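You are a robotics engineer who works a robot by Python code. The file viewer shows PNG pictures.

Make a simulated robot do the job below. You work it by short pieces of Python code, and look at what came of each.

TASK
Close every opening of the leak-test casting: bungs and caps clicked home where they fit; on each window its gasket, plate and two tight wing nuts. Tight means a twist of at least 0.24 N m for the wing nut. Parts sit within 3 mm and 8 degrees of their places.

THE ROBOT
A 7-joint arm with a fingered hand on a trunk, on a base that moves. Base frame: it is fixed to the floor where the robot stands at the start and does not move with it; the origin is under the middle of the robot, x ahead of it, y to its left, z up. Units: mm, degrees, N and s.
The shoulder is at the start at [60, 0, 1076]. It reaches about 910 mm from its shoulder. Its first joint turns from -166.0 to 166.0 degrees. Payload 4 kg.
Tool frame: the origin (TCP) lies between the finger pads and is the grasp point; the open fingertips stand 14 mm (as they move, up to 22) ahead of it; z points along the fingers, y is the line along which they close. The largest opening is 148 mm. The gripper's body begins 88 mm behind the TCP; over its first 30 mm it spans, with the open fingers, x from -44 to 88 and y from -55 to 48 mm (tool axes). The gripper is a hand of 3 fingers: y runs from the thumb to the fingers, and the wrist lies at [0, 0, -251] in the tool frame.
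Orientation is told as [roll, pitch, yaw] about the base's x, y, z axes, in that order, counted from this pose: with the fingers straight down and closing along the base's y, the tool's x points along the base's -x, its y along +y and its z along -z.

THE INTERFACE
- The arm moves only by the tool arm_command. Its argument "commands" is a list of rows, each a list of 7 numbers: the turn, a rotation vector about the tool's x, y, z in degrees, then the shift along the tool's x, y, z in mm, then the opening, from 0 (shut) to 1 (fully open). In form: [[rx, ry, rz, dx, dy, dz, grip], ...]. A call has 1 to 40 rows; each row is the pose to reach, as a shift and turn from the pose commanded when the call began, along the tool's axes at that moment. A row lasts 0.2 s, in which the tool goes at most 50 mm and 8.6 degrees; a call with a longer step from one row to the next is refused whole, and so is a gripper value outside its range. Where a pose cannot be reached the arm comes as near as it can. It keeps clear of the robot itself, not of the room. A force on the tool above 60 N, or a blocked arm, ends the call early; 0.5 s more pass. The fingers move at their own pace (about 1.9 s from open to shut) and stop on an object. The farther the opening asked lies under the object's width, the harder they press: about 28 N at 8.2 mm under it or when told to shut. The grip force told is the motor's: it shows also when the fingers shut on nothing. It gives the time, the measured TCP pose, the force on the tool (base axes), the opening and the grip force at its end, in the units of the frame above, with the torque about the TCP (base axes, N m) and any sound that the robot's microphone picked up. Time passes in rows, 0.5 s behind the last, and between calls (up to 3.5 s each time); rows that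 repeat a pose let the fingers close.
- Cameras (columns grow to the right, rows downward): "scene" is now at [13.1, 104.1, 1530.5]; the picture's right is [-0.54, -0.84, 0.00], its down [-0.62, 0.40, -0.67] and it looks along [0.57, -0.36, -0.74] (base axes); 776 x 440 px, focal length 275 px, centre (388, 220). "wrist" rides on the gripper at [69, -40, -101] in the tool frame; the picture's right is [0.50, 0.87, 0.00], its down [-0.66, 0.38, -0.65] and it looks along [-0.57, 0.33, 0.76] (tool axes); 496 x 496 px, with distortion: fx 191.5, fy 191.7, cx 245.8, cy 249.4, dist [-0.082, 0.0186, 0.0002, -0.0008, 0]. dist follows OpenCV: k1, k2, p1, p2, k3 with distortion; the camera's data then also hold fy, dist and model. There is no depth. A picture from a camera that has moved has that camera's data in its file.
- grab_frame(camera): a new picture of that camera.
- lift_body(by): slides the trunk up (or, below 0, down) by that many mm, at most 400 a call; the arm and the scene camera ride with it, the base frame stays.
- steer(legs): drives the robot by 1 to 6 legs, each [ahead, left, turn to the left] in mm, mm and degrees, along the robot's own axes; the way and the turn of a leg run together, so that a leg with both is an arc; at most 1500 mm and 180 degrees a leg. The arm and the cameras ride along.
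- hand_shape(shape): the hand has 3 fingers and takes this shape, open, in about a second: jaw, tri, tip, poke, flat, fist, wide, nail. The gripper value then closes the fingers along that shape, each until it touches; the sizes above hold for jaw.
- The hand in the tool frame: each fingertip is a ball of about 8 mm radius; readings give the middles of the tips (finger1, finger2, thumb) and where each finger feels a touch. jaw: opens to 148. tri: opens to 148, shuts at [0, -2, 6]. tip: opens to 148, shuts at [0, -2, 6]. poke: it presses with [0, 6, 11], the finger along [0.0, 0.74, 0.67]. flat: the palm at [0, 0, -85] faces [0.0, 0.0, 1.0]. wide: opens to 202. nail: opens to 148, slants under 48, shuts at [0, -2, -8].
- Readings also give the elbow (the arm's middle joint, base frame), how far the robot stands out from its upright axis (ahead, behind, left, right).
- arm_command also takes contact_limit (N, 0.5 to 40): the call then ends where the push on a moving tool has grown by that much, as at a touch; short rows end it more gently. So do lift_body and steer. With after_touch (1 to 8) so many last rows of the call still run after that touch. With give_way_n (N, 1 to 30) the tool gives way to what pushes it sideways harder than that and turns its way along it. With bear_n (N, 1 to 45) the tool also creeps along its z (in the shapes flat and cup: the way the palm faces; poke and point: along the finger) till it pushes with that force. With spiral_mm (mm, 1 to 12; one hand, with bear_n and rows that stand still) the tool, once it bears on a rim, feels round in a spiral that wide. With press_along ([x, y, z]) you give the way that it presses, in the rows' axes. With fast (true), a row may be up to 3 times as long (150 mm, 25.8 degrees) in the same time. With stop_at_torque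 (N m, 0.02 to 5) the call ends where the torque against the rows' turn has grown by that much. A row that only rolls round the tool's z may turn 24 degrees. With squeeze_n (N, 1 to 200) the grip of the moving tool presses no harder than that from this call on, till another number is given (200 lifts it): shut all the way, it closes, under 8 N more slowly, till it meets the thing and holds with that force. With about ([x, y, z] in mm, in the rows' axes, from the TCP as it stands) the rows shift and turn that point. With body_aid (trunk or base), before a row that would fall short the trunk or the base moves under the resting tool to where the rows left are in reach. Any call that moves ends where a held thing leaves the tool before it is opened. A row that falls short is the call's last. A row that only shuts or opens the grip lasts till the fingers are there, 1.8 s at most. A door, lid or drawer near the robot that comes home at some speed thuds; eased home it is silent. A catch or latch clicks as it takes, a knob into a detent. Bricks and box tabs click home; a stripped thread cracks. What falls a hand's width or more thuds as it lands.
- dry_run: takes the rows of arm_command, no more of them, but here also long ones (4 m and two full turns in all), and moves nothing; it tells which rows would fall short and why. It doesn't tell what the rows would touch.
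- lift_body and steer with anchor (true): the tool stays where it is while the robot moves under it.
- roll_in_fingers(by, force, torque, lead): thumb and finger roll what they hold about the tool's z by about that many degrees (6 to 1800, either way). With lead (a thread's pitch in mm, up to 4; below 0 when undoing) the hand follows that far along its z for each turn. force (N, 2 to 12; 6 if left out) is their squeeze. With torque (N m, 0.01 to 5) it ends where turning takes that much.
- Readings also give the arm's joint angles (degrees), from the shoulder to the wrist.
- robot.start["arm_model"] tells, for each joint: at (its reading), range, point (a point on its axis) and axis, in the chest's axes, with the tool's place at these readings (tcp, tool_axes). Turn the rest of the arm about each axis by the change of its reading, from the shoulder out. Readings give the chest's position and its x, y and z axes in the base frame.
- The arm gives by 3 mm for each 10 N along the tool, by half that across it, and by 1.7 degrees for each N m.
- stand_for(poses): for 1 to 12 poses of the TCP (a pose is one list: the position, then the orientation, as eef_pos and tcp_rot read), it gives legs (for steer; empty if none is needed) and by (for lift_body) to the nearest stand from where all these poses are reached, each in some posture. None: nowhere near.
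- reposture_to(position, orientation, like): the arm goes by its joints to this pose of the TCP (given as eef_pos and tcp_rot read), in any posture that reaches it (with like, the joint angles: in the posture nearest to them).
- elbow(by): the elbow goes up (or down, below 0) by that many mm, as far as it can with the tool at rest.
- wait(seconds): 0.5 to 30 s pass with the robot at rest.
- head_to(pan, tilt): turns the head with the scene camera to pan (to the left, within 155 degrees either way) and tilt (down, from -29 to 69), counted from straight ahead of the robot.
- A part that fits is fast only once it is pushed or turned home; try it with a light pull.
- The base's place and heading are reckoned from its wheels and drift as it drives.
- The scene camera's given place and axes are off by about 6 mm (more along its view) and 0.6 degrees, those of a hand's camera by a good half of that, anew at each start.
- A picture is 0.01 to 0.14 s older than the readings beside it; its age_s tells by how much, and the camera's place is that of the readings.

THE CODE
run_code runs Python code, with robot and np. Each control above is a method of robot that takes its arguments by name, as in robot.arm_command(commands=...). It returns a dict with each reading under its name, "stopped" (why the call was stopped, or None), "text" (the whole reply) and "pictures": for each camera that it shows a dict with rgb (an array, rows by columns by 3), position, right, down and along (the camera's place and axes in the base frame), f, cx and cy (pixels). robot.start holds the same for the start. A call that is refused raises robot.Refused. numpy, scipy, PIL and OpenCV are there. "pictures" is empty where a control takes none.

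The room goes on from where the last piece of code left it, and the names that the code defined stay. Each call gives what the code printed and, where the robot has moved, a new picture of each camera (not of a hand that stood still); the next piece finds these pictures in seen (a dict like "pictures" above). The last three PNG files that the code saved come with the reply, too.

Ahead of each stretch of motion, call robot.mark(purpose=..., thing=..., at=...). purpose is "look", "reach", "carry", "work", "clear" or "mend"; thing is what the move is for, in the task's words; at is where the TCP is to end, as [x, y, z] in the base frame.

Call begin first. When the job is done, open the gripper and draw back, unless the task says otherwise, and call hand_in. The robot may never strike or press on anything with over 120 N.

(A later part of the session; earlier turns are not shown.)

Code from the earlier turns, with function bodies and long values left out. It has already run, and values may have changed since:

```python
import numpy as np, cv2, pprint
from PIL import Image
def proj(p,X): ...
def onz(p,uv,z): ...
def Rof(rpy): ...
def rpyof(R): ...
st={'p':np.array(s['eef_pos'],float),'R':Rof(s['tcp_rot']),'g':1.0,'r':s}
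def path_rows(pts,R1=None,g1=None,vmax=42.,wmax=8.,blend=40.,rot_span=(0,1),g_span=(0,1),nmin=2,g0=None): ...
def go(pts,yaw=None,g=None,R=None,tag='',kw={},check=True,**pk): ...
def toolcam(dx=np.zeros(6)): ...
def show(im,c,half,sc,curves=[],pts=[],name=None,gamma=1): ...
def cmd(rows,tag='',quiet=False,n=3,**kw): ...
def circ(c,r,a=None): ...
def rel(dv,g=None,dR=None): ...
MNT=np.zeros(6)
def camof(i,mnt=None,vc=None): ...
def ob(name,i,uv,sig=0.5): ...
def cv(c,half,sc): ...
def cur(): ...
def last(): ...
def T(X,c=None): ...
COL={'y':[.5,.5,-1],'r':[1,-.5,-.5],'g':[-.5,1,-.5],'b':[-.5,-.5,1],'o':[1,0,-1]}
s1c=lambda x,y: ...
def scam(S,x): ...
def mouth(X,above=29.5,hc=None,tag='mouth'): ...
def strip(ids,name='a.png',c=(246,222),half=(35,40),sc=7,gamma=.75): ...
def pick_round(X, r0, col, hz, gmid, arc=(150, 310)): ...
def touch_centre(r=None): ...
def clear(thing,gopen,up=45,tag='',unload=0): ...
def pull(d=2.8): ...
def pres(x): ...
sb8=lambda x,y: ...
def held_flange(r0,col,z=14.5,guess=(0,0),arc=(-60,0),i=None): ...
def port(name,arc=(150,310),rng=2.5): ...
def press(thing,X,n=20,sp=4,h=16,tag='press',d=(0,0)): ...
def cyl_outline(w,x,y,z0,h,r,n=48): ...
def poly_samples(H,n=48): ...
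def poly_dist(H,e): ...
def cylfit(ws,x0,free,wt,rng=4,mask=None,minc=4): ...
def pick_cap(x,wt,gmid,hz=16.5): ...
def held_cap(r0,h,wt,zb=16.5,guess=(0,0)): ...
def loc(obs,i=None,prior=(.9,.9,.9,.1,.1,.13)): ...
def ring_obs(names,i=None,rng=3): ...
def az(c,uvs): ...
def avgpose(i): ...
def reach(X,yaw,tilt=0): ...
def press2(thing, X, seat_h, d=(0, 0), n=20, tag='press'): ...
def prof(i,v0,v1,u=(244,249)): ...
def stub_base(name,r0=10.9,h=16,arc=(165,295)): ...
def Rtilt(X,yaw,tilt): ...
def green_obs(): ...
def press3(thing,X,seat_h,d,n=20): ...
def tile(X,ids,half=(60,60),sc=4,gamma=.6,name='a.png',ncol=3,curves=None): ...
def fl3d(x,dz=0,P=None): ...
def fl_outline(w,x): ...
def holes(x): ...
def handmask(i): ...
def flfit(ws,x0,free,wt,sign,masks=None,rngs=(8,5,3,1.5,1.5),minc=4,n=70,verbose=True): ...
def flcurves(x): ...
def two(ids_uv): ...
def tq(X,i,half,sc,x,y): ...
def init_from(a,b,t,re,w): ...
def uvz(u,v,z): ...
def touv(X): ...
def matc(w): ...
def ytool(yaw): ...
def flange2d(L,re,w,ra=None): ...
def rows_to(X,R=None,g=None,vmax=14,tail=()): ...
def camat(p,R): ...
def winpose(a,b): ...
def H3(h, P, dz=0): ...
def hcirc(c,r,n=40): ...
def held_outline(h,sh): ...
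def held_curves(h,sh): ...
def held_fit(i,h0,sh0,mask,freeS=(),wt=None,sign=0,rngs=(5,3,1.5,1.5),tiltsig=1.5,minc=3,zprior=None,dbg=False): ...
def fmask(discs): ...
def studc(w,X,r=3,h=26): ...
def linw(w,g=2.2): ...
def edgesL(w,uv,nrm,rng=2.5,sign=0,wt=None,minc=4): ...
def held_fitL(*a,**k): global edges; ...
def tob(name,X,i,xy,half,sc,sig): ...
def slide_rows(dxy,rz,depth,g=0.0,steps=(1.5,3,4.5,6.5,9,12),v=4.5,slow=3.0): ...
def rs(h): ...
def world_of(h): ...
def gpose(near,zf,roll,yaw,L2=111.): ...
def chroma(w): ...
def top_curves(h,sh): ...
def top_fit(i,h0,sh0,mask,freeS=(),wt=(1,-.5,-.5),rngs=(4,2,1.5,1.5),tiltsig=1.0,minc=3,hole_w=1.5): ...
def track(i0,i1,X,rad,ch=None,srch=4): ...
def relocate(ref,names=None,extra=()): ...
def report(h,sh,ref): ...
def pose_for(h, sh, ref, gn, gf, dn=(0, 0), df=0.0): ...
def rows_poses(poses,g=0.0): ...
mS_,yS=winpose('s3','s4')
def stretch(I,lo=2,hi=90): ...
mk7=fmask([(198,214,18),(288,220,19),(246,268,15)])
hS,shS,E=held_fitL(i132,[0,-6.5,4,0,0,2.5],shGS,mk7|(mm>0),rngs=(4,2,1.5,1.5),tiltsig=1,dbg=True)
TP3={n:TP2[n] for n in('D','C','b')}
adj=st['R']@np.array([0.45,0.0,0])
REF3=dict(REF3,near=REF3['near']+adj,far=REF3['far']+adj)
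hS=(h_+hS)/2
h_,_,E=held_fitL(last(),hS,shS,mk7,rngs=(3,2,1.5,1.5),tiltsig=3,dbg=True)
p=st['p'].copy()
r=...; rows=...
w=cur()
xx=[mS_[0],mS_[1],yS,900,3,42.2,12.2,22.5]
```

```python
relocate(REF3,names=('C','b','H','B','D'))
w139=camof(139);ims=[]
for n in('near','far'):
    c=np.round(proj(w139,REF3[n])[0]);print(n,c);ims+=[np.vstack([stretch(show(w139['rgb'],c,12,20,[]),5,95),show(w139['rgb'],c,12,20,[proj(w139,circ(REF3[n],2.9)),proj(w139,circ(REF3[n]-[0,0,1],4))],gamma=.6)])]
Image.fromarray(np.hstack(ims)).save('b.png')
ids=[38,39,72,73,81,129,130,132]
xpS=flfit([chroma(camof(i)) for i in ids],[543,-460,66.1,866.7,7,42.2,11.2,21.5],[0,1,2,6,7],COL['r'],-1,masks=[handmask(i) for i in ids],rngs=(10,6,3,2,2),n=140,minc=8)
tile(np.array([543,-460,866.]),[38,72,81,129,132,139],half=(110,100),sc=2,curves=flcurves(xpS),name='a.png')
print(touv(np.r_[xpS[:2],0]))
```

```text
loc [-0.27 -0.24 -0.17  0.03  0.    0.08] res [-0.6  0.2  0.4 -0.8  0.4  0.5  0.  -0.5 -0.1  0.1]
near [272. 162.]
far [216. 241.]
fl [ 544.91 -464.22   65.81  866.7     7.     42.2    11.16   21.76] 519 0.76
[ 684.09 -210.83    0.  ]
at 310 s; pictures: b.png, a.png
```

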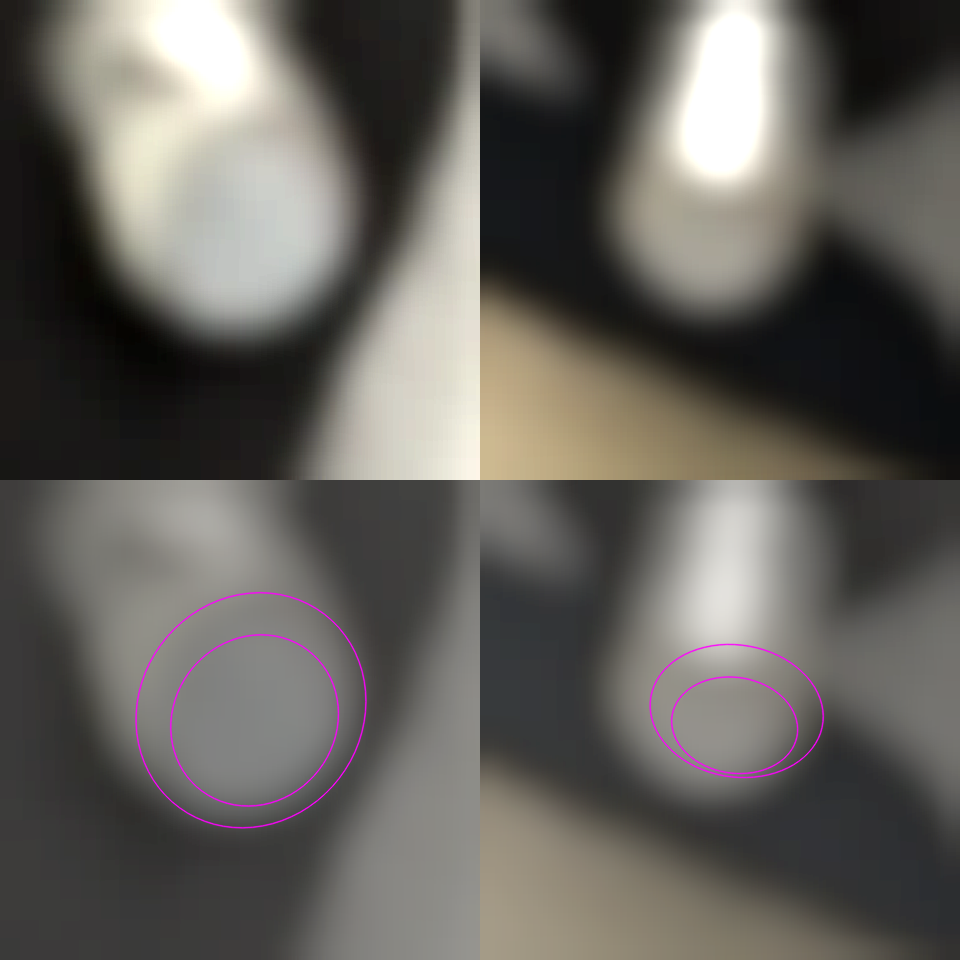

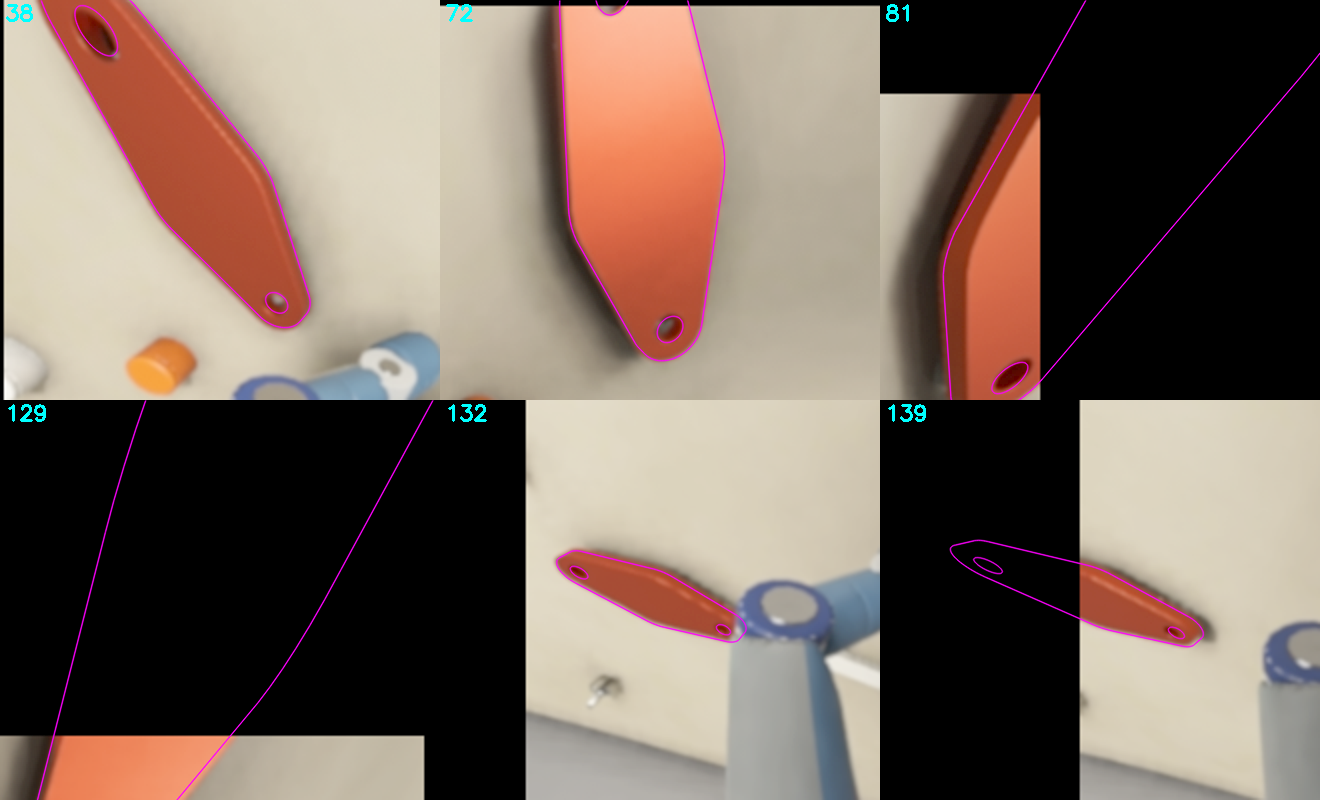

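```python
uvn=cv((272,162),12,20)(251,236);uvf=cv((216,241),12,20)(233,253)
ob('s4',139,uvn,.3);ob('s3',139,uvf,.3)
TP4={n:(onz(w139,proj(w139,X)[0],X[2]),rad) for n,(X,rad) in TP3.items() if n!='F'}
TP4['E']=(onz(w139,np.array([414.,284.]),918),9);TP4['a']=(onz(w139,np.array([453.,246.]),917),12)
REF4={'i':139,'TP':TP4,'near':onz(w139,uvn,923.4),'far':onz(w139,uvf,923.4)}
d=REF4['far']-REF4['near'];print(REF4['near'],REF4['far'],np.linalg.norm(d),np.degrees(np.arctan2(d[1],d[0])))
cur()
tg=np.r_[xpS[:2],0]+6.0*ytool(xpS[2]);tg[2]=868
robot.mark(purpose='reach',thing='small plate',at=[float(x) for x in tg])
r=go([tg+[-3,18,85],tg+[0,0,30]],yaw=xpS[2],g=0.47,tag='hover plate S',kw=dict(n=12),blend=50,rot_span=(0,.9))
w=cur()
show(w['rgb'],(270,170),(190,150),4,flcurves(xpS)(w),gamma=.6,name='a.png');
```

```text
[ 428.92 -172.5   923.4 ] [ 506.59 -206.77  923.4 ] 84.8969832021045 -23.811038496891026
#140 t=313.3 eef_pos=[539.0, -460.8, 897.3] tcp_rot=[0.1, 0.2, 66.1] wrist_force=[-0.1, -0.6, 0.2] torque=[-0.03, 0.03, -0.03] opening=68.2 gripper_force=0.1 | stopped: None
    fingertips: [[36.0, 21.1, 5.4], [-35.9, 20.5, 6.1], [0.2, -41.8, 5.9]]
    joint angles: [-94.9, -71.4, -108.2, 98.2, -73.4, 70.3, -149.0]
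    joints allow a turn about the tool's z of: [340.0, -20.0]
    cam-tcp [ 539.86 -458.34  894.63] [ 0.01  0.4  66.04]
at 313 s; pictures: scene, wrist, a.png
```

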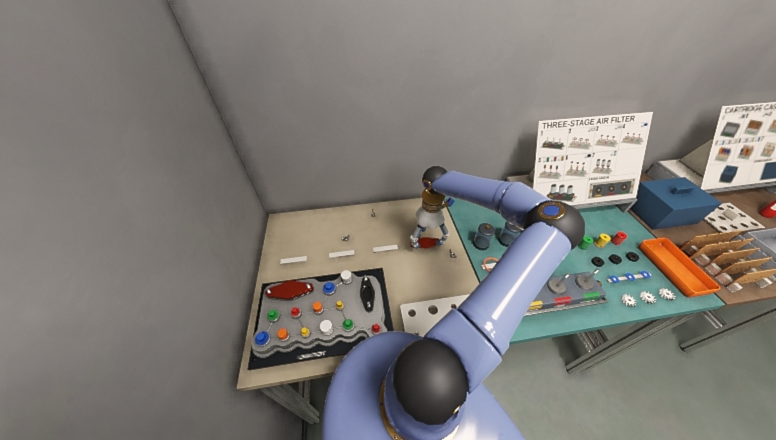

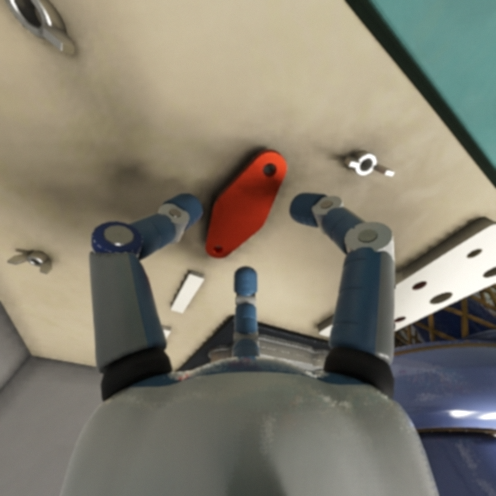

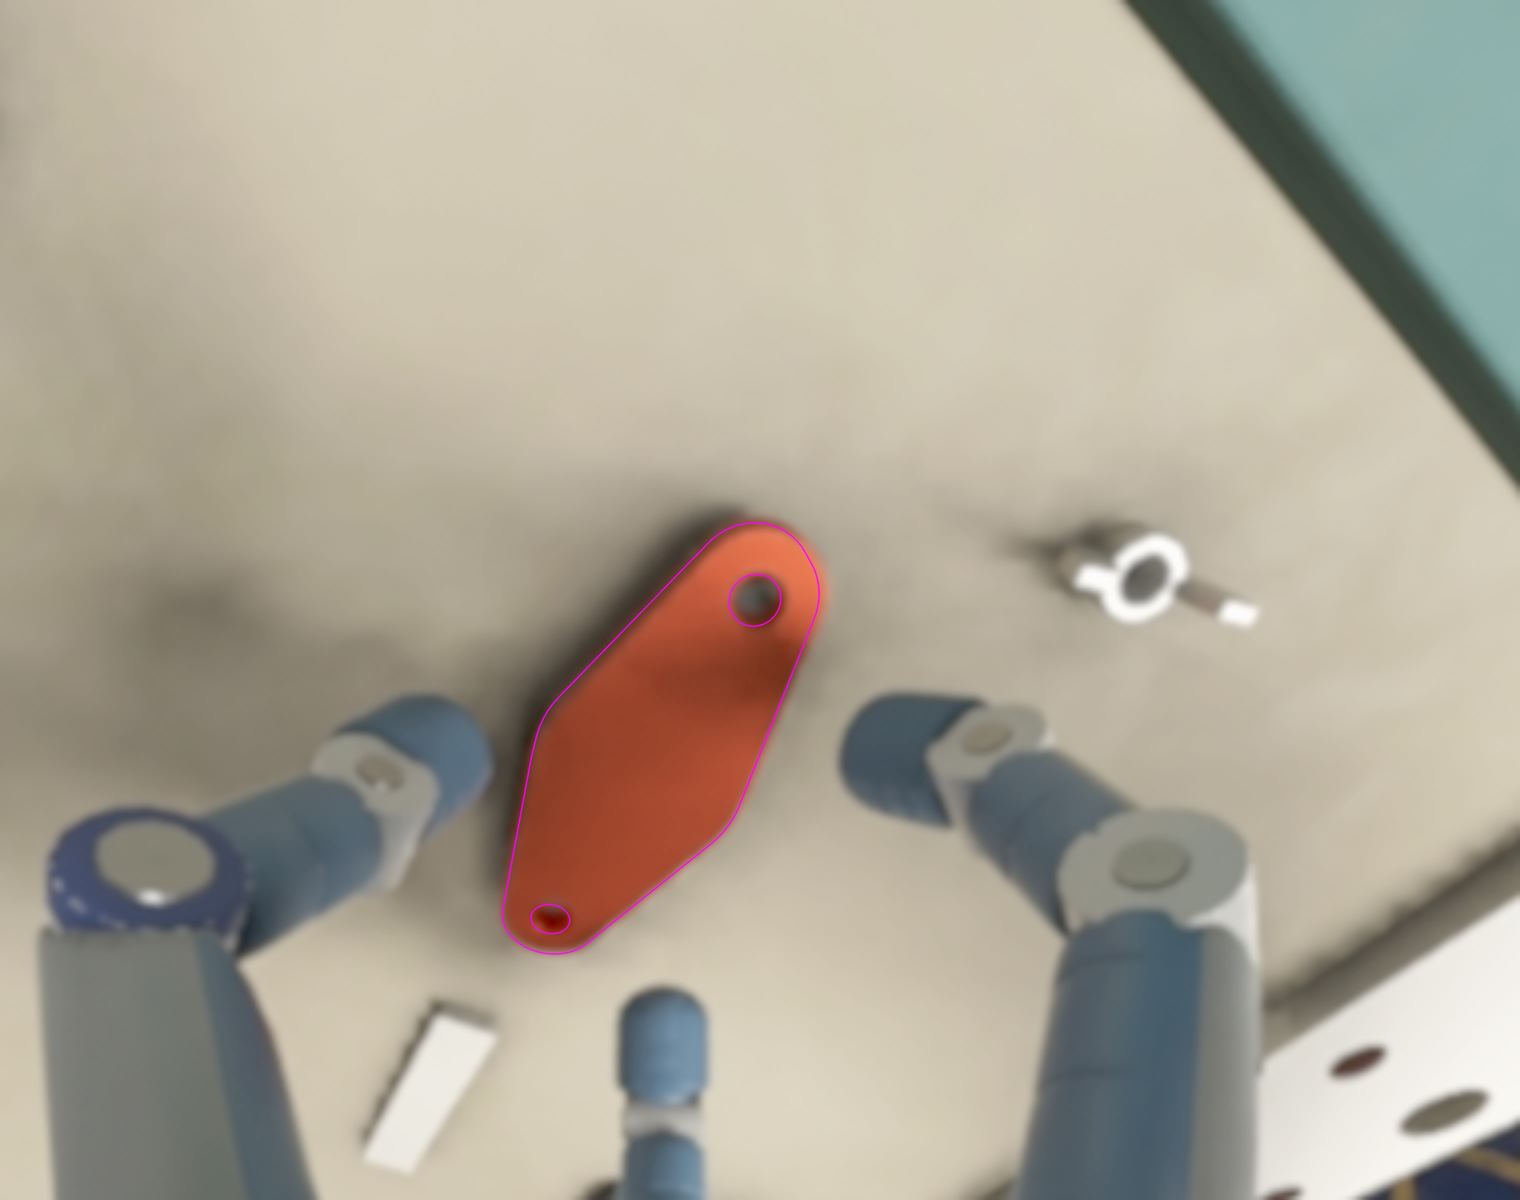

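```python
cur();shPS=np.array([42.3,12.2,22.6,6.5,4.9])
h0=np.r_[T(np.r_[xpS[:2],xpS[3]]),0,0,0];print(h0)
hq,_,E=top_fit(last(),h0,shPS,np.zeros((496,496),bool),tiltsig=.1)
gp,gR=world_of(hq);print(gp,rpyof(gR))
gp=np.r_[onz(cur(),proj(cur(),gp)[0],866.9)];yw=rpyof(gR)[2]
tg=gp+6.3*ytool(yw);tg[2]=868.3
rows=rows_to(tg,Rof([0,0,yw]),vmax=7);print(np.round(rows,2))
r=cmd(rows,'down plate S',n=12,contact_limit=4.0)
w=cur()
hq,_,E=top_fit(last(),np.r_[T(gp),0,0,0],shPS,fmask([(295,205,12),(246,272,12)]),tiltsig=.1)
show(w['rgb'],(250,210),(90,85),5,held_curves(hq,shPS),gamma=.6,name='a.png');
```

```text
[-0.76 -6.1  29.25  0.    0.    0.  ]
top [-1.47 -4.54 31.79  0.   -2.11  0.47] [42.3 12.2 22.6  6.5  4.9] [200, 28, 28] 0.18 holes [[40.8, -4.19, 33.35], [-43.74, -4.89, 30.23]]
[ 543.77 -462.95  864.16] [ 0.06 -1.81 65.3 ]
[[ 0.02 -0.1   0.15 -0.02  0.32  8.19  0.47]
 [ 0.04 -0.19  0.3  -0.03  0.64 15.05  0.47]
 [ 0.05 -0.29  0.46 -0.05  0.96 20.58  0.47]
 [ 0.06 -0.3   0.48 -0.05  1.   24.79  0.47]
 [ 0.06 -0.3   0.48 -0.05  1.   27.66  0.47]]
#141 t=314.9 eef_pos=[540.9, -460.9, 870.4] tcp_rot=[0.0, 0.0, 65.6] wrist_force=[-0.1, 0.1, 0.3] torque=[0.03, -0.02, -0.02] opening=68.2 gripper_force=0.0 | stopped: None
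    fingertips: [[36.0, 21.1, 5.4], [-35.9, 20.5, 6.1], [0.2, -41.8, 5.9]]
    joint angles: [-96.5, -71.4, -112.8, 97.8, -73.0, 66.0, -148.9]
    joints allow a turn about the tool's z of: [340.0, -20.0]
    cam-tcp [ 538.78 -458.6   869.53] [ 0.06  0.01 65.52]
top [-1.91 -4.33  5.4  -0.   -1.91  0.14] [42.3 12.2 22.6  6.5  4.9] [178, 28, 28] 0.22 holes [[40.36, -4.23, 6.81], [-44.19, -4.43, 4.0]]
at 315 s; pictures: scene, wrist, a.png
```

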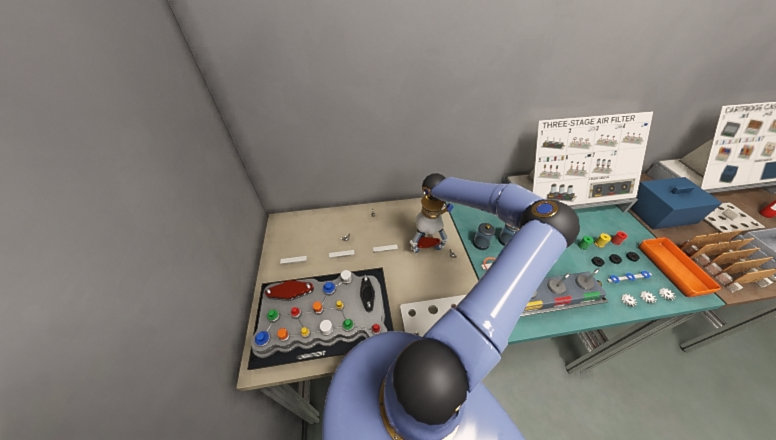

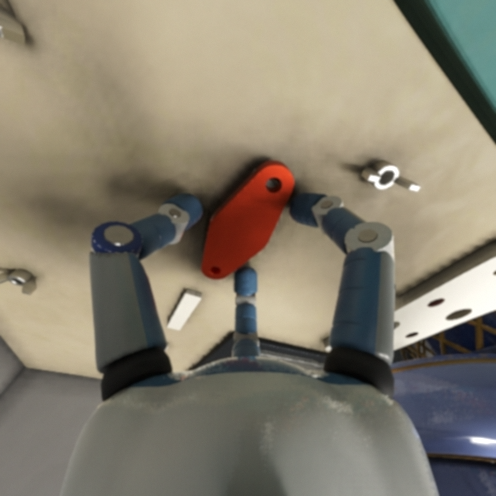

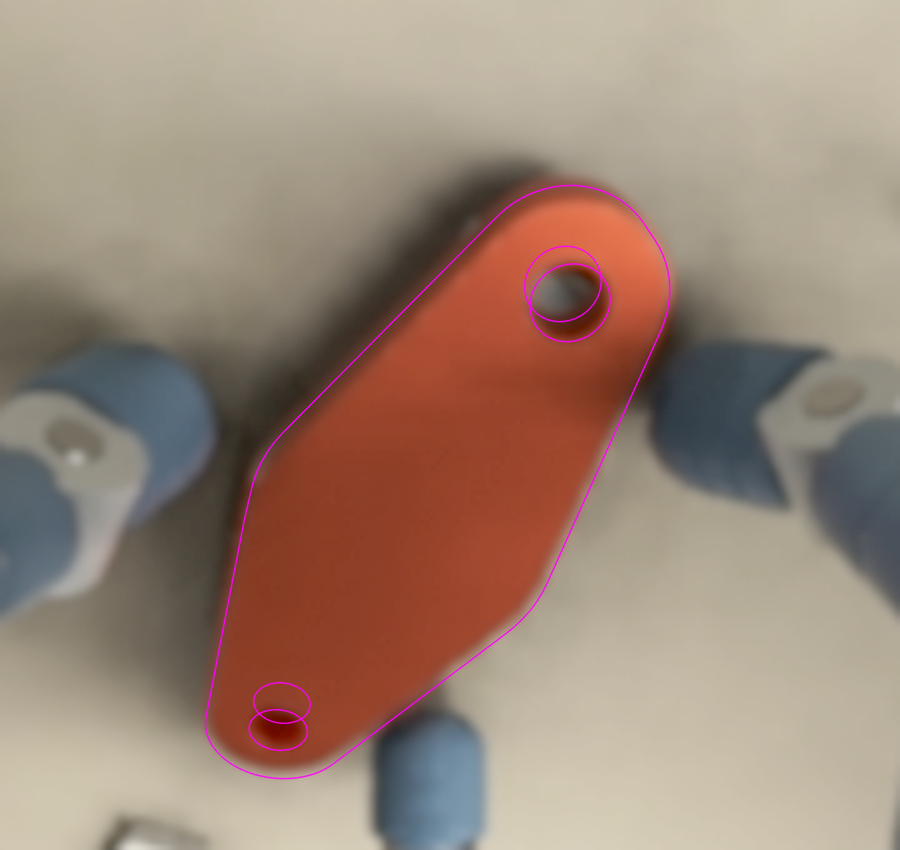

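```python
hq2,sq2,E=top_fit(last(),np.r_[hq[:3],0,0,0],shPS,fmask([(295,205,12),(246,272,12)]),tiltsig=.001,freeS=(1,2,4))
d=hq2[:3]-np.array([0,-6.3,1.3]);print(d)
d=np.clip(d,-2.5,2.8);rz=float(hq2[5])
r=cmd([[0,0,rz,float(d[0]),float(d[1]),float(d[2]),0.44],[0,0,rz,float(d[0]),float(d[1]),float(d[2]),0.41],[0,0,rz,float(d[0]),float(d[1]),float(d[2]),0.0]],'grip plate S',n=10,squeeze_n=13)
w=cur()
show(w['rgb'],(250,210),(90,85),5,held_curves(np.r_[0,-6.3,1.3,0,0,0],sq2),gamma=.6,name='a.png');
```

```text
top [-0.69 -5.27  2.74 -0.   -0.   -0.61] [42.3  11.7  22.12  6.5   4.84] [180, 28, 28] 0.24 holes [[41.61, -5.72, 2.74], [-42.98, -4.82, 2.74]]
[-0.69  1.03  1.44]
#142 t=316.3 eef_pos=[538.3, -458.8, 869.3] tcp_rot=[0.0, -0.1, 66.1] wrist_force=[0.1, 0.6, 0.3] torque=[0.0, -0.03, -0.01] opening=49.6 gripper_force=12.7 | stopped: None
    mean force: [0.49, -0.28, 0.24]
    fingertips: [[21.1, 16.5, 4.3], [-21.2, 15.3, 2.8], [-0.8, -33.8, 4.9]]
    touch: [[19.9, 9.6, 4.8], [-18.5, 10.4, 4.0], [0.8, -29.1, 5.6]]
    joint angles: [-96.5, -71.5, -112.9, 98.2, -73.3, 65.7, -149.0]
    joints allow a turn about the tool's z of: [340.0, -20.0]
    cam-tcp [ 537.03 -457.15  867.85] [-0.05  0.01 66.04]
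at 316 s; pictures: scene, wrist, a.png
```

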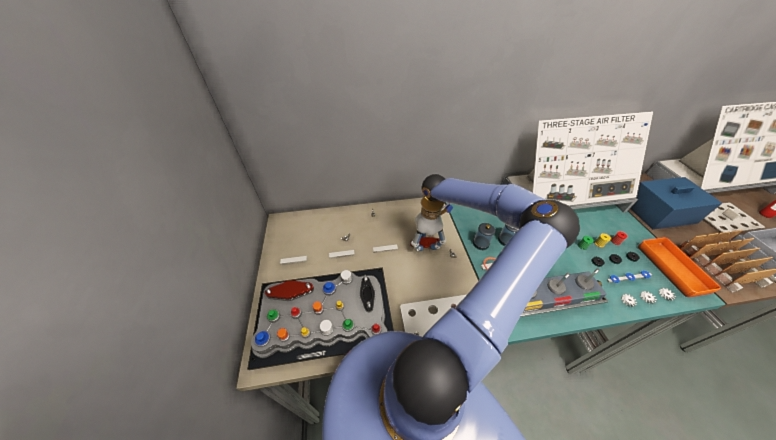

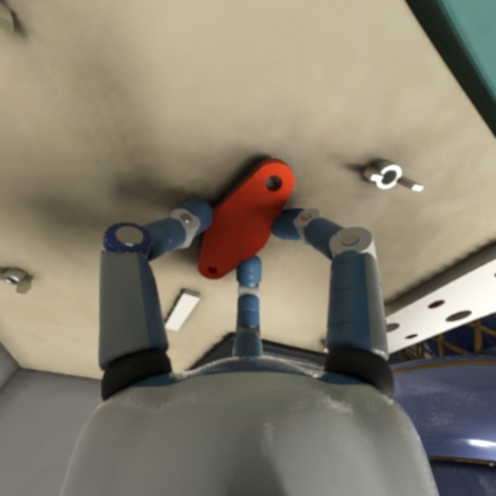

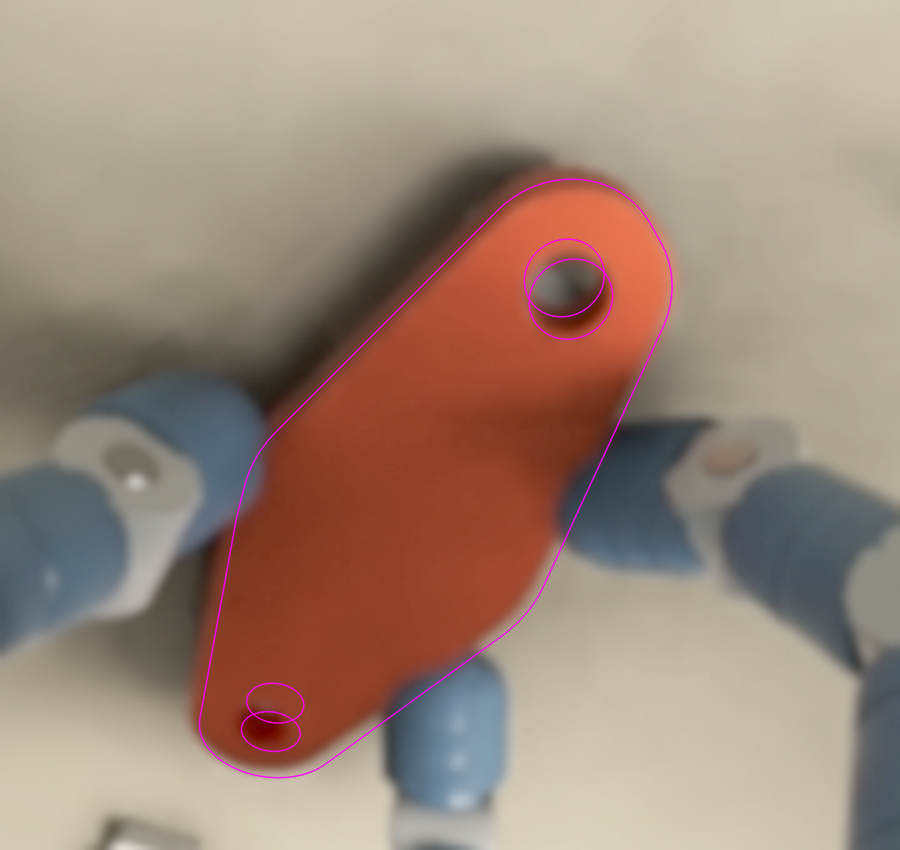

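```python
cur()
hP=np.array([0,-8.8,1.8,0,0,1.0]);shP2=np.array([42.3,11.9,22.3,6.5,4.85])
p,Rt=pose_for(hP,shP2,REF4,6.5,9);print(p,rpyof(Rt))
robot.mark(purpose='carry',thing='small plate',at=[float(p[0]),float(p[1]),911.])
r=go([st['p']+[0,0,88],p+[0,-14,20],p],R=Rt,tag='carry plate S',kw=dict(n=20),vmax=24,blend=45,rot_span=(.1,.9))
relocate(REF4)
mk8=fmask([(195,215,18),(286,221,17),(247,266,15)])
hP,shP2_,E=top_fit(last(),hP,shP2,mk8,freeS=(1,2,4),tiltsig=.7)
dd=report(hP,shP2,REF4);w=cur()
show(w['rgb'],(248,216),(60,68),7,held_curves(hP,shP2),pts=[E],gamma=.6,name='a.png');
```

```text
[ 470.95 -181.42  939.44] [ -0.03  -1.69 -22.81]
#143 t=320.3 eef_pos=[468.1, -180.4, 937.6] tcp_rot=[0.0, -1.5, -22.4] wrist_force=[-1.1, 0.0, -0.9] torque=[0.04, 0.0, -0.03] opening=49.6 gripper_force=13.3 | stopped: None
    fingertips: [[22.6, 14.2, 4.1], [-22.2, 12.1, 3.7], [0.1, -36.2, 5.3]]
    touch: [[21.1, 7.8, 4.3], [-20.8, 7.1, 4.0], [1.3, -31.1, 5.5]]
    joint angles: [-113.8, -33.8, -111.9, 139.3, -55.7, 39.4, -22.2]
    joints allow a turn about the tool's z of: [220.0, -160.0]
    cam-tcp [ 469.9  -179.07  937.65] [  0.04  -1.57 -22.45]
loc [-0.3  -0.26  0.54 -0.01 -0.    0.04] res [-0.1 -0.2  0.1  0.9 -0.1 -0.6  0.   0.3  0.3 -0.1 -0.6  0.5  0.2 -0.6]
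top [-0.37 -9.45  4.16 -4.98 -1.36  1.5 ] [42.3  13.31 23.    6.5   4.58] [146, 26, 28] 0.26 holes [[41.9, -8.31, 5.11], [-42.65, -10.6, 3.21]]
hole undersides [[41.74, -7.74, 11.59], [-42.81, -10.04, 9.68]] 
studs [[41.94, -6.7, 13.64], [-42.91, -8.37, 15.92]] 
stud-hole [[0.2, 1.04, 2.06], [-0.1, 1.67, 6.24]]
at 320 s; pictures: scene, wrist, a.png
```

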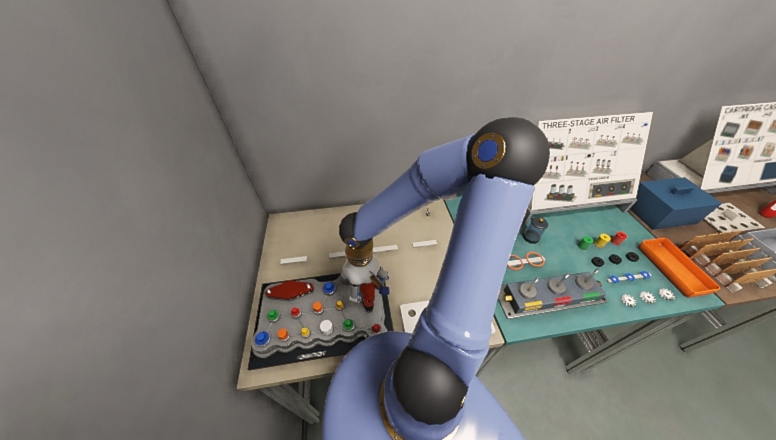

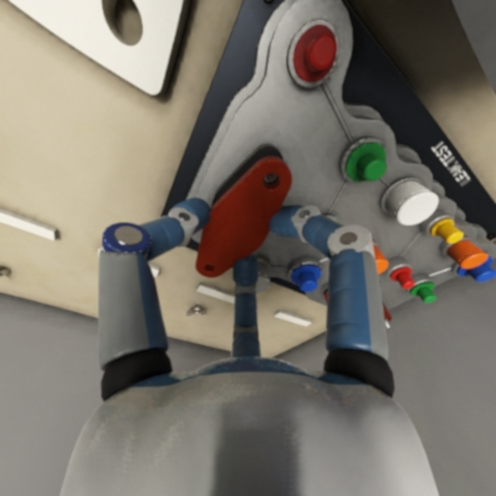

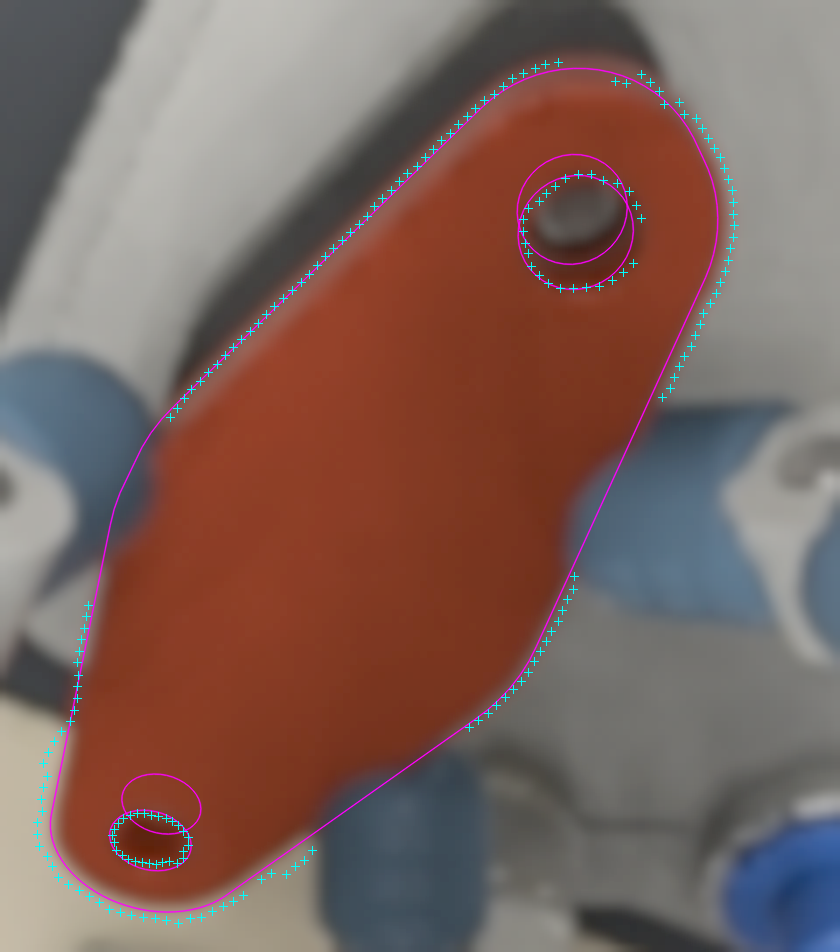

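```python
tc=toolcam(MNT);cvv=cv((248,216),(60,68),7)
for z in(1,2,3,4):
    a=onz(tc,cvv(578,231),z);b=onz(tc,cvv(150,840),z);print(z,a,b,np.linalg.norm(a-b))
h_,s_,E=held_fitL(last(),[0.3,-9.6,2,0,0,1.3],shP2,mk8,freeS=(1,2),rngs=(2.5,1.5,1.5),tiltsig=.3,dbg=True)
dd=report(h_,s_,REF4)
A=show(w['rgb'],(248,216),(60,68),7,held_curves(h_,s_),pts=[E],gamma=.6)
Image.fromarray(A).save('a.png')
c=(271,179)
Image.fromarray(np.hstack([stretch(show(w['rgb'][...,[1,1,1]],c,14,20,[]),2,99),show(w['rgb'],c,14,20,[proj(w,circ(REF4['near'],2.9)),proj(w,circ(REF4['near']-[0,0,1],4))]+held_curves(h_,s_),gamma=.5)])).save('b.png')
```

```text
1 [43.28 -9.49  1.  ] [-40.23 -11.28   1.  ] 83.5340821571106
2 [43.02 -9.18  2.  ] [-41.28 -10.98   2.  ] 84.31762341327394
3 [42.75 -8.86  3.  ] [-42.33 -10.69   3.  ] 85.10116466943724
4 [42.48 -8.55  4.  ] [-43.38 -10.39   4.  ] 85.88470592560054
held [ 0.31 -9.3   2.82 -0.23  0.13  1.23] [42.3  12.34 22.49  6.5   4.85] 148 0.08
hole undersides [[42.62, -8.36, 9.22], [-41.96, -10.18, 9.42]] 
studs [[41.94, -6.7, 13.64], [-42.91, -8.37, 15.92]] 
stud-hole [[-0.68, 1.66, 4.42], [-0.95, 1.81, 6.5]]
at 320 s; pictures: a.png, b.png
```

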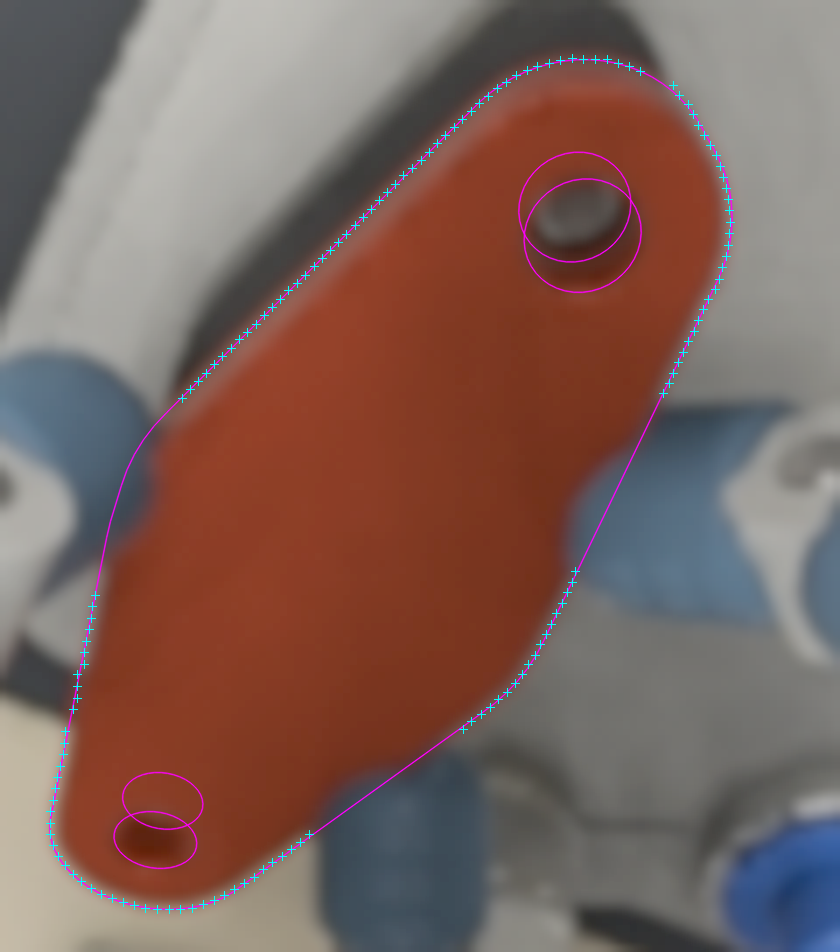

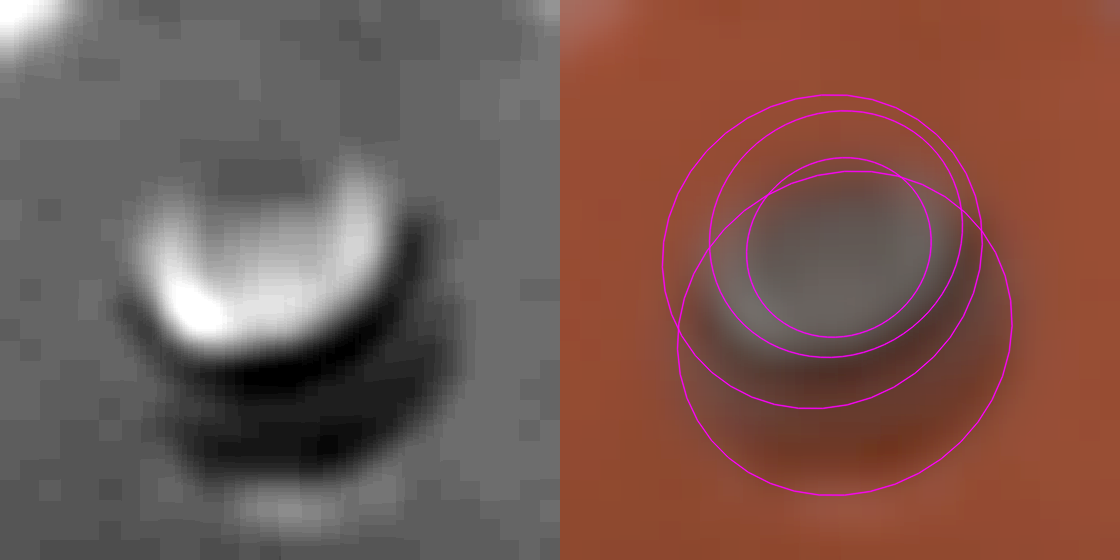

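```python
hP=h_.copy();hP[1]-=0.2;shP2=s_.copy();cur()
rows=rows_poses([pose_for(hP,shP2,REF4,gn,gf) for gn,gf in[(2.6,5.4),(1.0,4.2)]]);print(np.round(rows,2))
r=cmd(rows,'plate S align',n=20)
def lookS(h,sh,ref,mask,c=(271,179)):
    relocate(ref)
    h_,_,E=held_fitL(last(),h,sh,mask,rngs=(2.5,1.5,1.5),tiltsig=.7,dbg=True)
    dd=report(h_,sh,ref);w=cur()
    Image.fromarray(np.hstack([stretch(show(w['rgb'][...,[1,1,1]],c,14,20,[]),2,99),show(w['rgb'],c,14,20,[proj(w,circ(ref['near'],2.9)),proj(w,circ(ref['near']-[0,0,1],4))]+held_curves(h_,sh),gamma=.5)])).save('b.png')
    return h_,dd
h_,dd=lookS(hP,shP2,REF4,mk8)
```

```text
[[ 0.28 -0.48 -0.1  -0.82  1.98  1.51  0.  ]
 [ 0.28 -0.75 -0.1  -0.74  1.98  2.91  0.  ]]
#144 t=321.1 eef_pos=[472.0, -179.0, 936.8] tcp_rot=[-0.2, -2.6, -22.4] wrist_force=[0.6, -0.4, -2.1] torque=[-0.01, 0.03, 0.03] opening=49.6 gripper_force=12.8 | stopped: None
    fingertips: [[22.6, 14.2, 4.1], [-22.2, 12.1, 3.7], [0.1, -36.2, 5.3]]
    touch: [[20.8, 8.1, 4.4], [-21.4, 7.2, 4.2], [0.4, -30.4, 6.2]]
    joint angles: [-115.2, -33.4, -113.0, 139.6, -57.2, 38.5, -20.4]
    joints allow a turn about the tool's z of: [220.0, -170.0]
    cam-tcp [ 471.78 -178.23  935.85] [ -0.2   -2.41 -22.46]
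loc [-0.59 -0.14  0.09 -0.01  0.    0.01] res [-0.1 -0.2  0.5  1.1 -0.3 -0.5 -0.2 -0.3  0.3 -0.1 -0.2  0.9 -0.2 -0.8]
held [ 0.32 -9.34  2.86 -0.77  0.26  1.2 ] [42.3  12.34 22.49  6.5   4.85] 147 0.11
hole undersides [[42.64, -8.37, 9.16], [-41.94, -10.14, 9.56]] 
studs [[44.02, -8.82, 11.13], [-40.78, -10.42, 14.85]] 
stud-hole [[1.38, -0.45, 1.97], [1.16, -0.29, 5.29]]
at 321 s; pictures: scene, wrist, b.png
```

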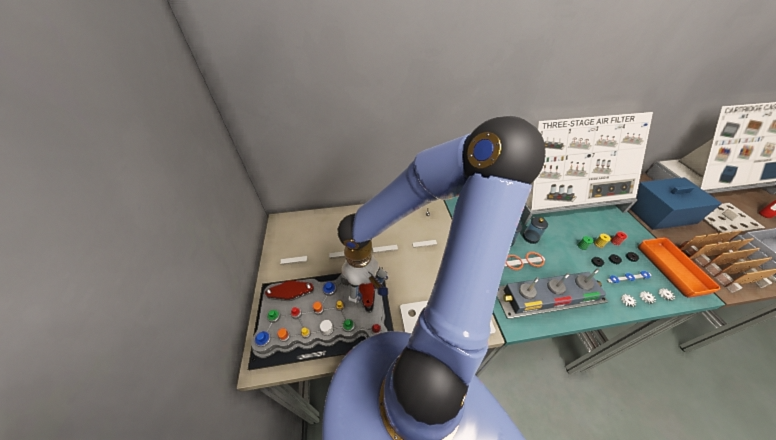

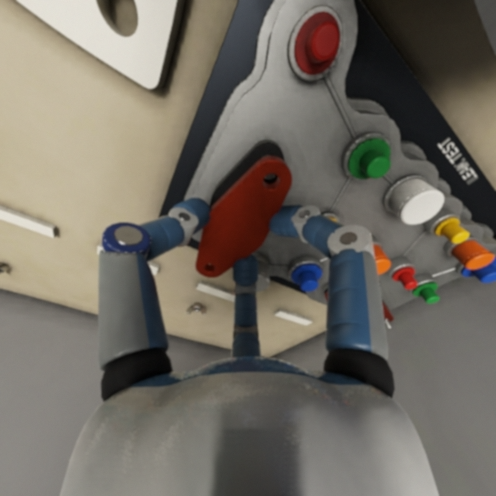

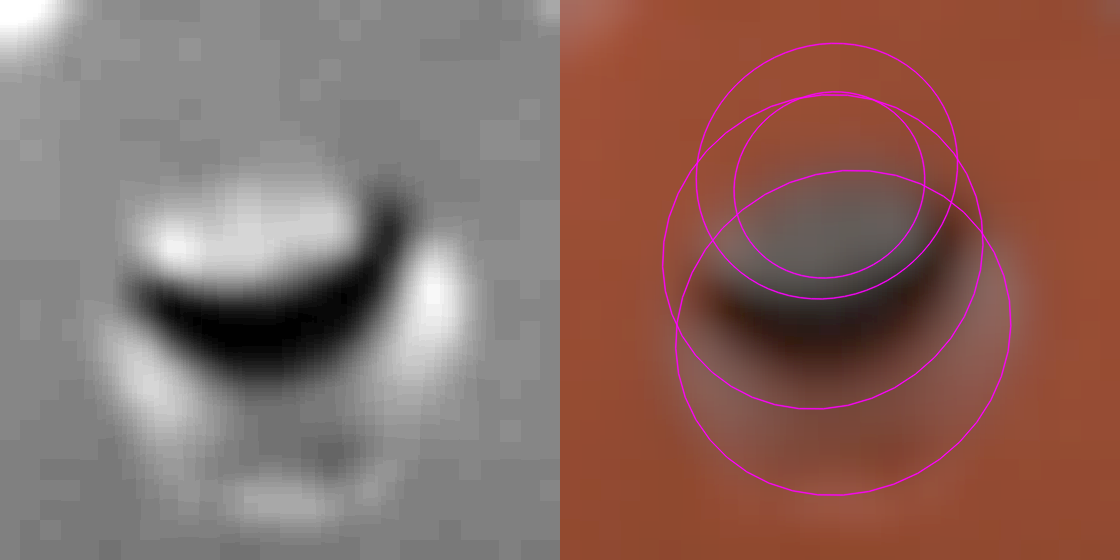

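```python
cur()
adj=st['R']@np.array([-0.3,-0.2,0]);adj[2]=0
REF4b=dict(REF4,near=REF4['near']+adj,far=REF4['far']+adj)
hP=(h_+hP+np.array([0,.2,0,0,0,0]))/2
rows=rows_poses([pose_for(hP,shP2,REF4b,gn,gf) for gn,gf in[(1.3,4.7),(0.2,3.7),(-1.2,2.5),(-2.8,1.1)]]);print(np.round(rows,2))
r=cmd(rows,'plate S near hole on',n=20,contact_limit=2.5)
h_,dd=lookS(hP,shP2,REF4,mk8)
```

```text
[[ 0.33  0.02 -0.13  0.87 -0.52  0.72  0.  ]
 [ 0.33 -0.05 -0.13  0.92 -0.51  1.77  0.  ]
 [ 0.33 -0.18 -0.13  1.   -0.51  3.07  0.  ]
 [ 0.34 -0.32 -0.13  1.09 -0.5   4.56  0.  ]]
#145 t=322.4 eef_pos=[470.9, -178.7, 931.6] tcp_rot=[-0.6, -3.0, -22.0] wrist_force=[-0.1, 0.1, -0.4] torque=[0.0, 0.01, 0.01] opening=49.6 gripper_force=13.2 | stopped: None
    fingertips: [[22.6, 14.2, 4.1], [-22.2, 12.1, 3.7], [0.1, -36.2, 5.3]]
    touch: [[22.4, 8.0, 3.7], [-21.5, 7.5, 4.0], [0.2, -31.2, 5.9]]
    joint angles: [-116.9, -33.5, -114.5, 140.0, -59.2, 37.8, -18.6]
    joints allow a turn about the tool's z of: [210.0, -170.0]
    cam-tcp [ 471.46 -178.2   930.72] [ -0.74  -2.9  -22.02]
skip a 0.52
loc [-0.43 -0.02  0.24 -0.03  0.03  0.07] res [-0.1 -0.2 -0.6  1.6  0.2 -0.8  0.6  0.1  0.8 -0.1 -0.9 -0.1]
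held [ 0.3  -9.28  2.92 -0.6   0.08  1.28] [42.3  12.34 22.49  6.5   4.85] 150 0.09
hole undersides [[42.6, -8.26, 9.36], [-41.98, -10.16, 9.49]] 
studs [[43.3, -8.49, 5.89], [-41.46, -10.76, 10.27]] 
stud-hole [[0.7, -0.22, -3.46], [0.52, -0.6, 0.78]]
at 322 s; pictures: scene, wrist, b.png
```

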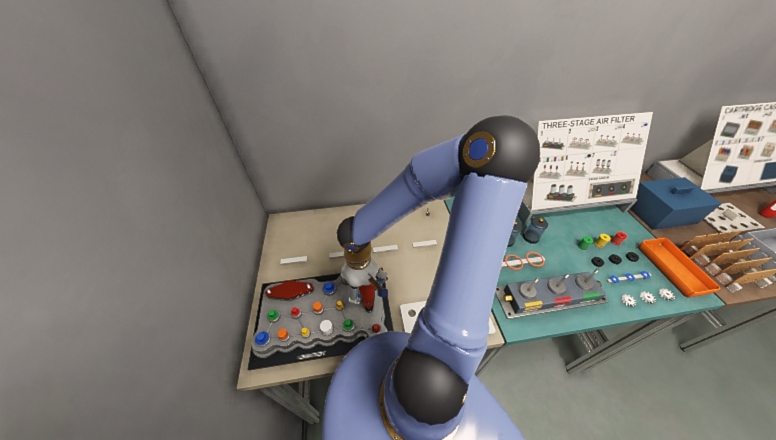

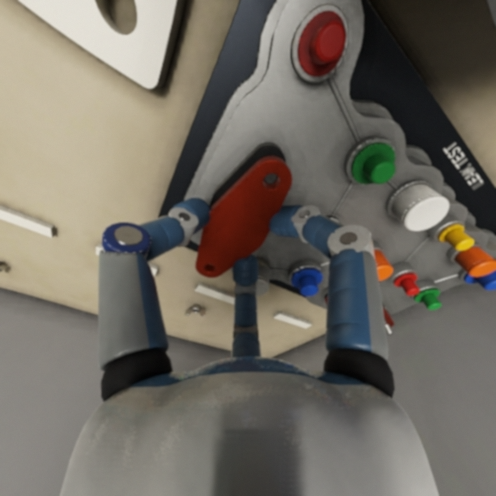

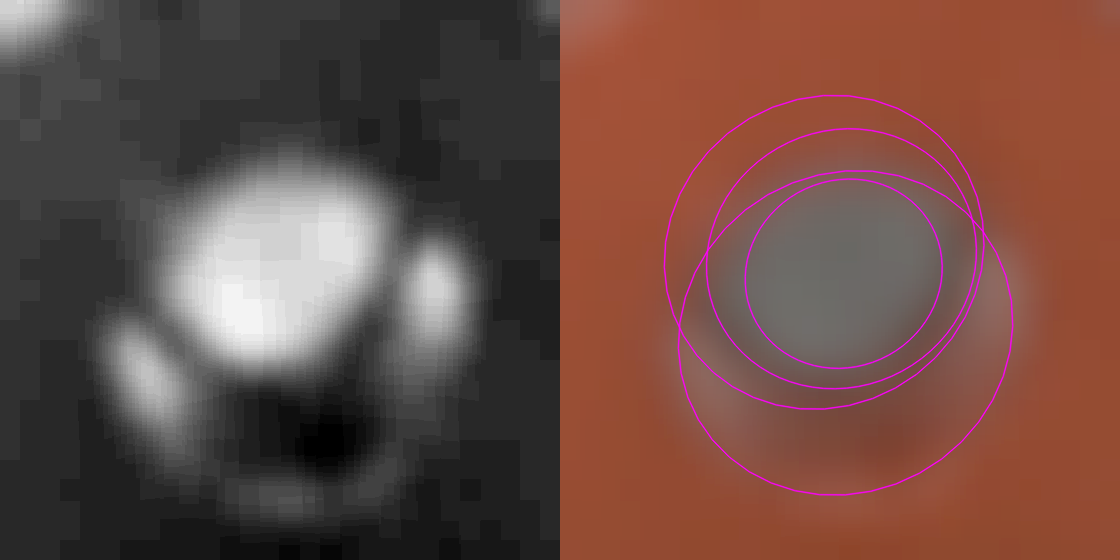

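```python
cur()
adj=st['R']@np.array([-0.1,-0.15,0]);adj[2]=0
REF4b=dict(REF4,near=REF4['near']+adj,far=REF4['far']+adj)
hP=(h_+hP)/2
rows=rows_poses([pose_for(hP,shP2,REF4b,gn,gf) for gn,gf in[(-3.6,0.3),(-3.9,-0.7),(-4.3,-1.9),(-4.9,-3.4),(-6,-5.3),(-8,-8)]]);print(np.round(rows,2))
r=cmd(rows,'plate S far hole on',n=16,contact_limit=3.0)
h_,dd=lookS(hP,shP2,REF4,mk8)
show(cur()['rgb'],(248,216),(60,68),7,held_curves(hP,shP2),gamma=.6,name='a.png');
```

```text
[[-0.08  0.18  0.32  0.5  -0.53  0.34  0.  ]
 [-0.1   0.65  0.31  0.46 -0.53  0.99  0.  ]
 [-0.11  1.19  0.31  0.41 -0.52  1.79  0.  ]
 [-0.12  1.79  0.3   0.37 -0.51  2.85  0.  ]
 [-0.14  2.33  0.3   0.36 -0.49  4.35  0.  ]
 [-0.15  2.8   0.29  0.4  -0.47  6.7   0.  ]]
#146 t=323.9 eef_pos=[471.9, -178.1, 926.2] tcp_rot=[-0.7, -0.1, -22.4] wrist_force=[1.2, -1.1, -0.1] torque=[-0.01, 0.02, 0.05] opening=49.6 gripper_force=13.3 | stopped: None
    fingertips: [[22.3, 13.2, 4.1], [-22.2, 12.1, 3.7], [0.1, -36.2, 5.3]]
    touch: [[20.7, 8.4, 4.4], [-20.8, 7.3, 3.6], [1.0, -31.4, 5.9]]
    joint angles: [-117.6, -36.4, -115.3, 138.0, -57.5, 40.5, -20.5]
    joints allow a turn about the tool's z of: [220.0, -160.0]
    cam-tcp [ 470.71 -178.08  925.15] [ -0.72  -0.04 -22.37]
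loc [-1.41 -0.13  0.42 -0.05  0.01 -0.04] res [ 0.4 -0.5 -0.5  1.3 -0.5 -0.7  0.3  0.7  0.5 -0.3 -0.5  0. ]
held [ 0.28 -9.56  2.93 -0.68  0.13  0.95] [42.3  12.34 22.49  6.5   4.85] 148 0.09
hole undersides [[42.58, -8.79, 9.34], [-42.0, -10.18, 9.53]] 
studs [[41.99, -8.77, 2.75], [-42.89, -10.39, 2.9]] 
stud-hole [[-0.59, 0.01, -6.58], [-0.89, -0.21, -6.63]]
at 324 s; pictures: scene, wrist, b.png, a.png
```

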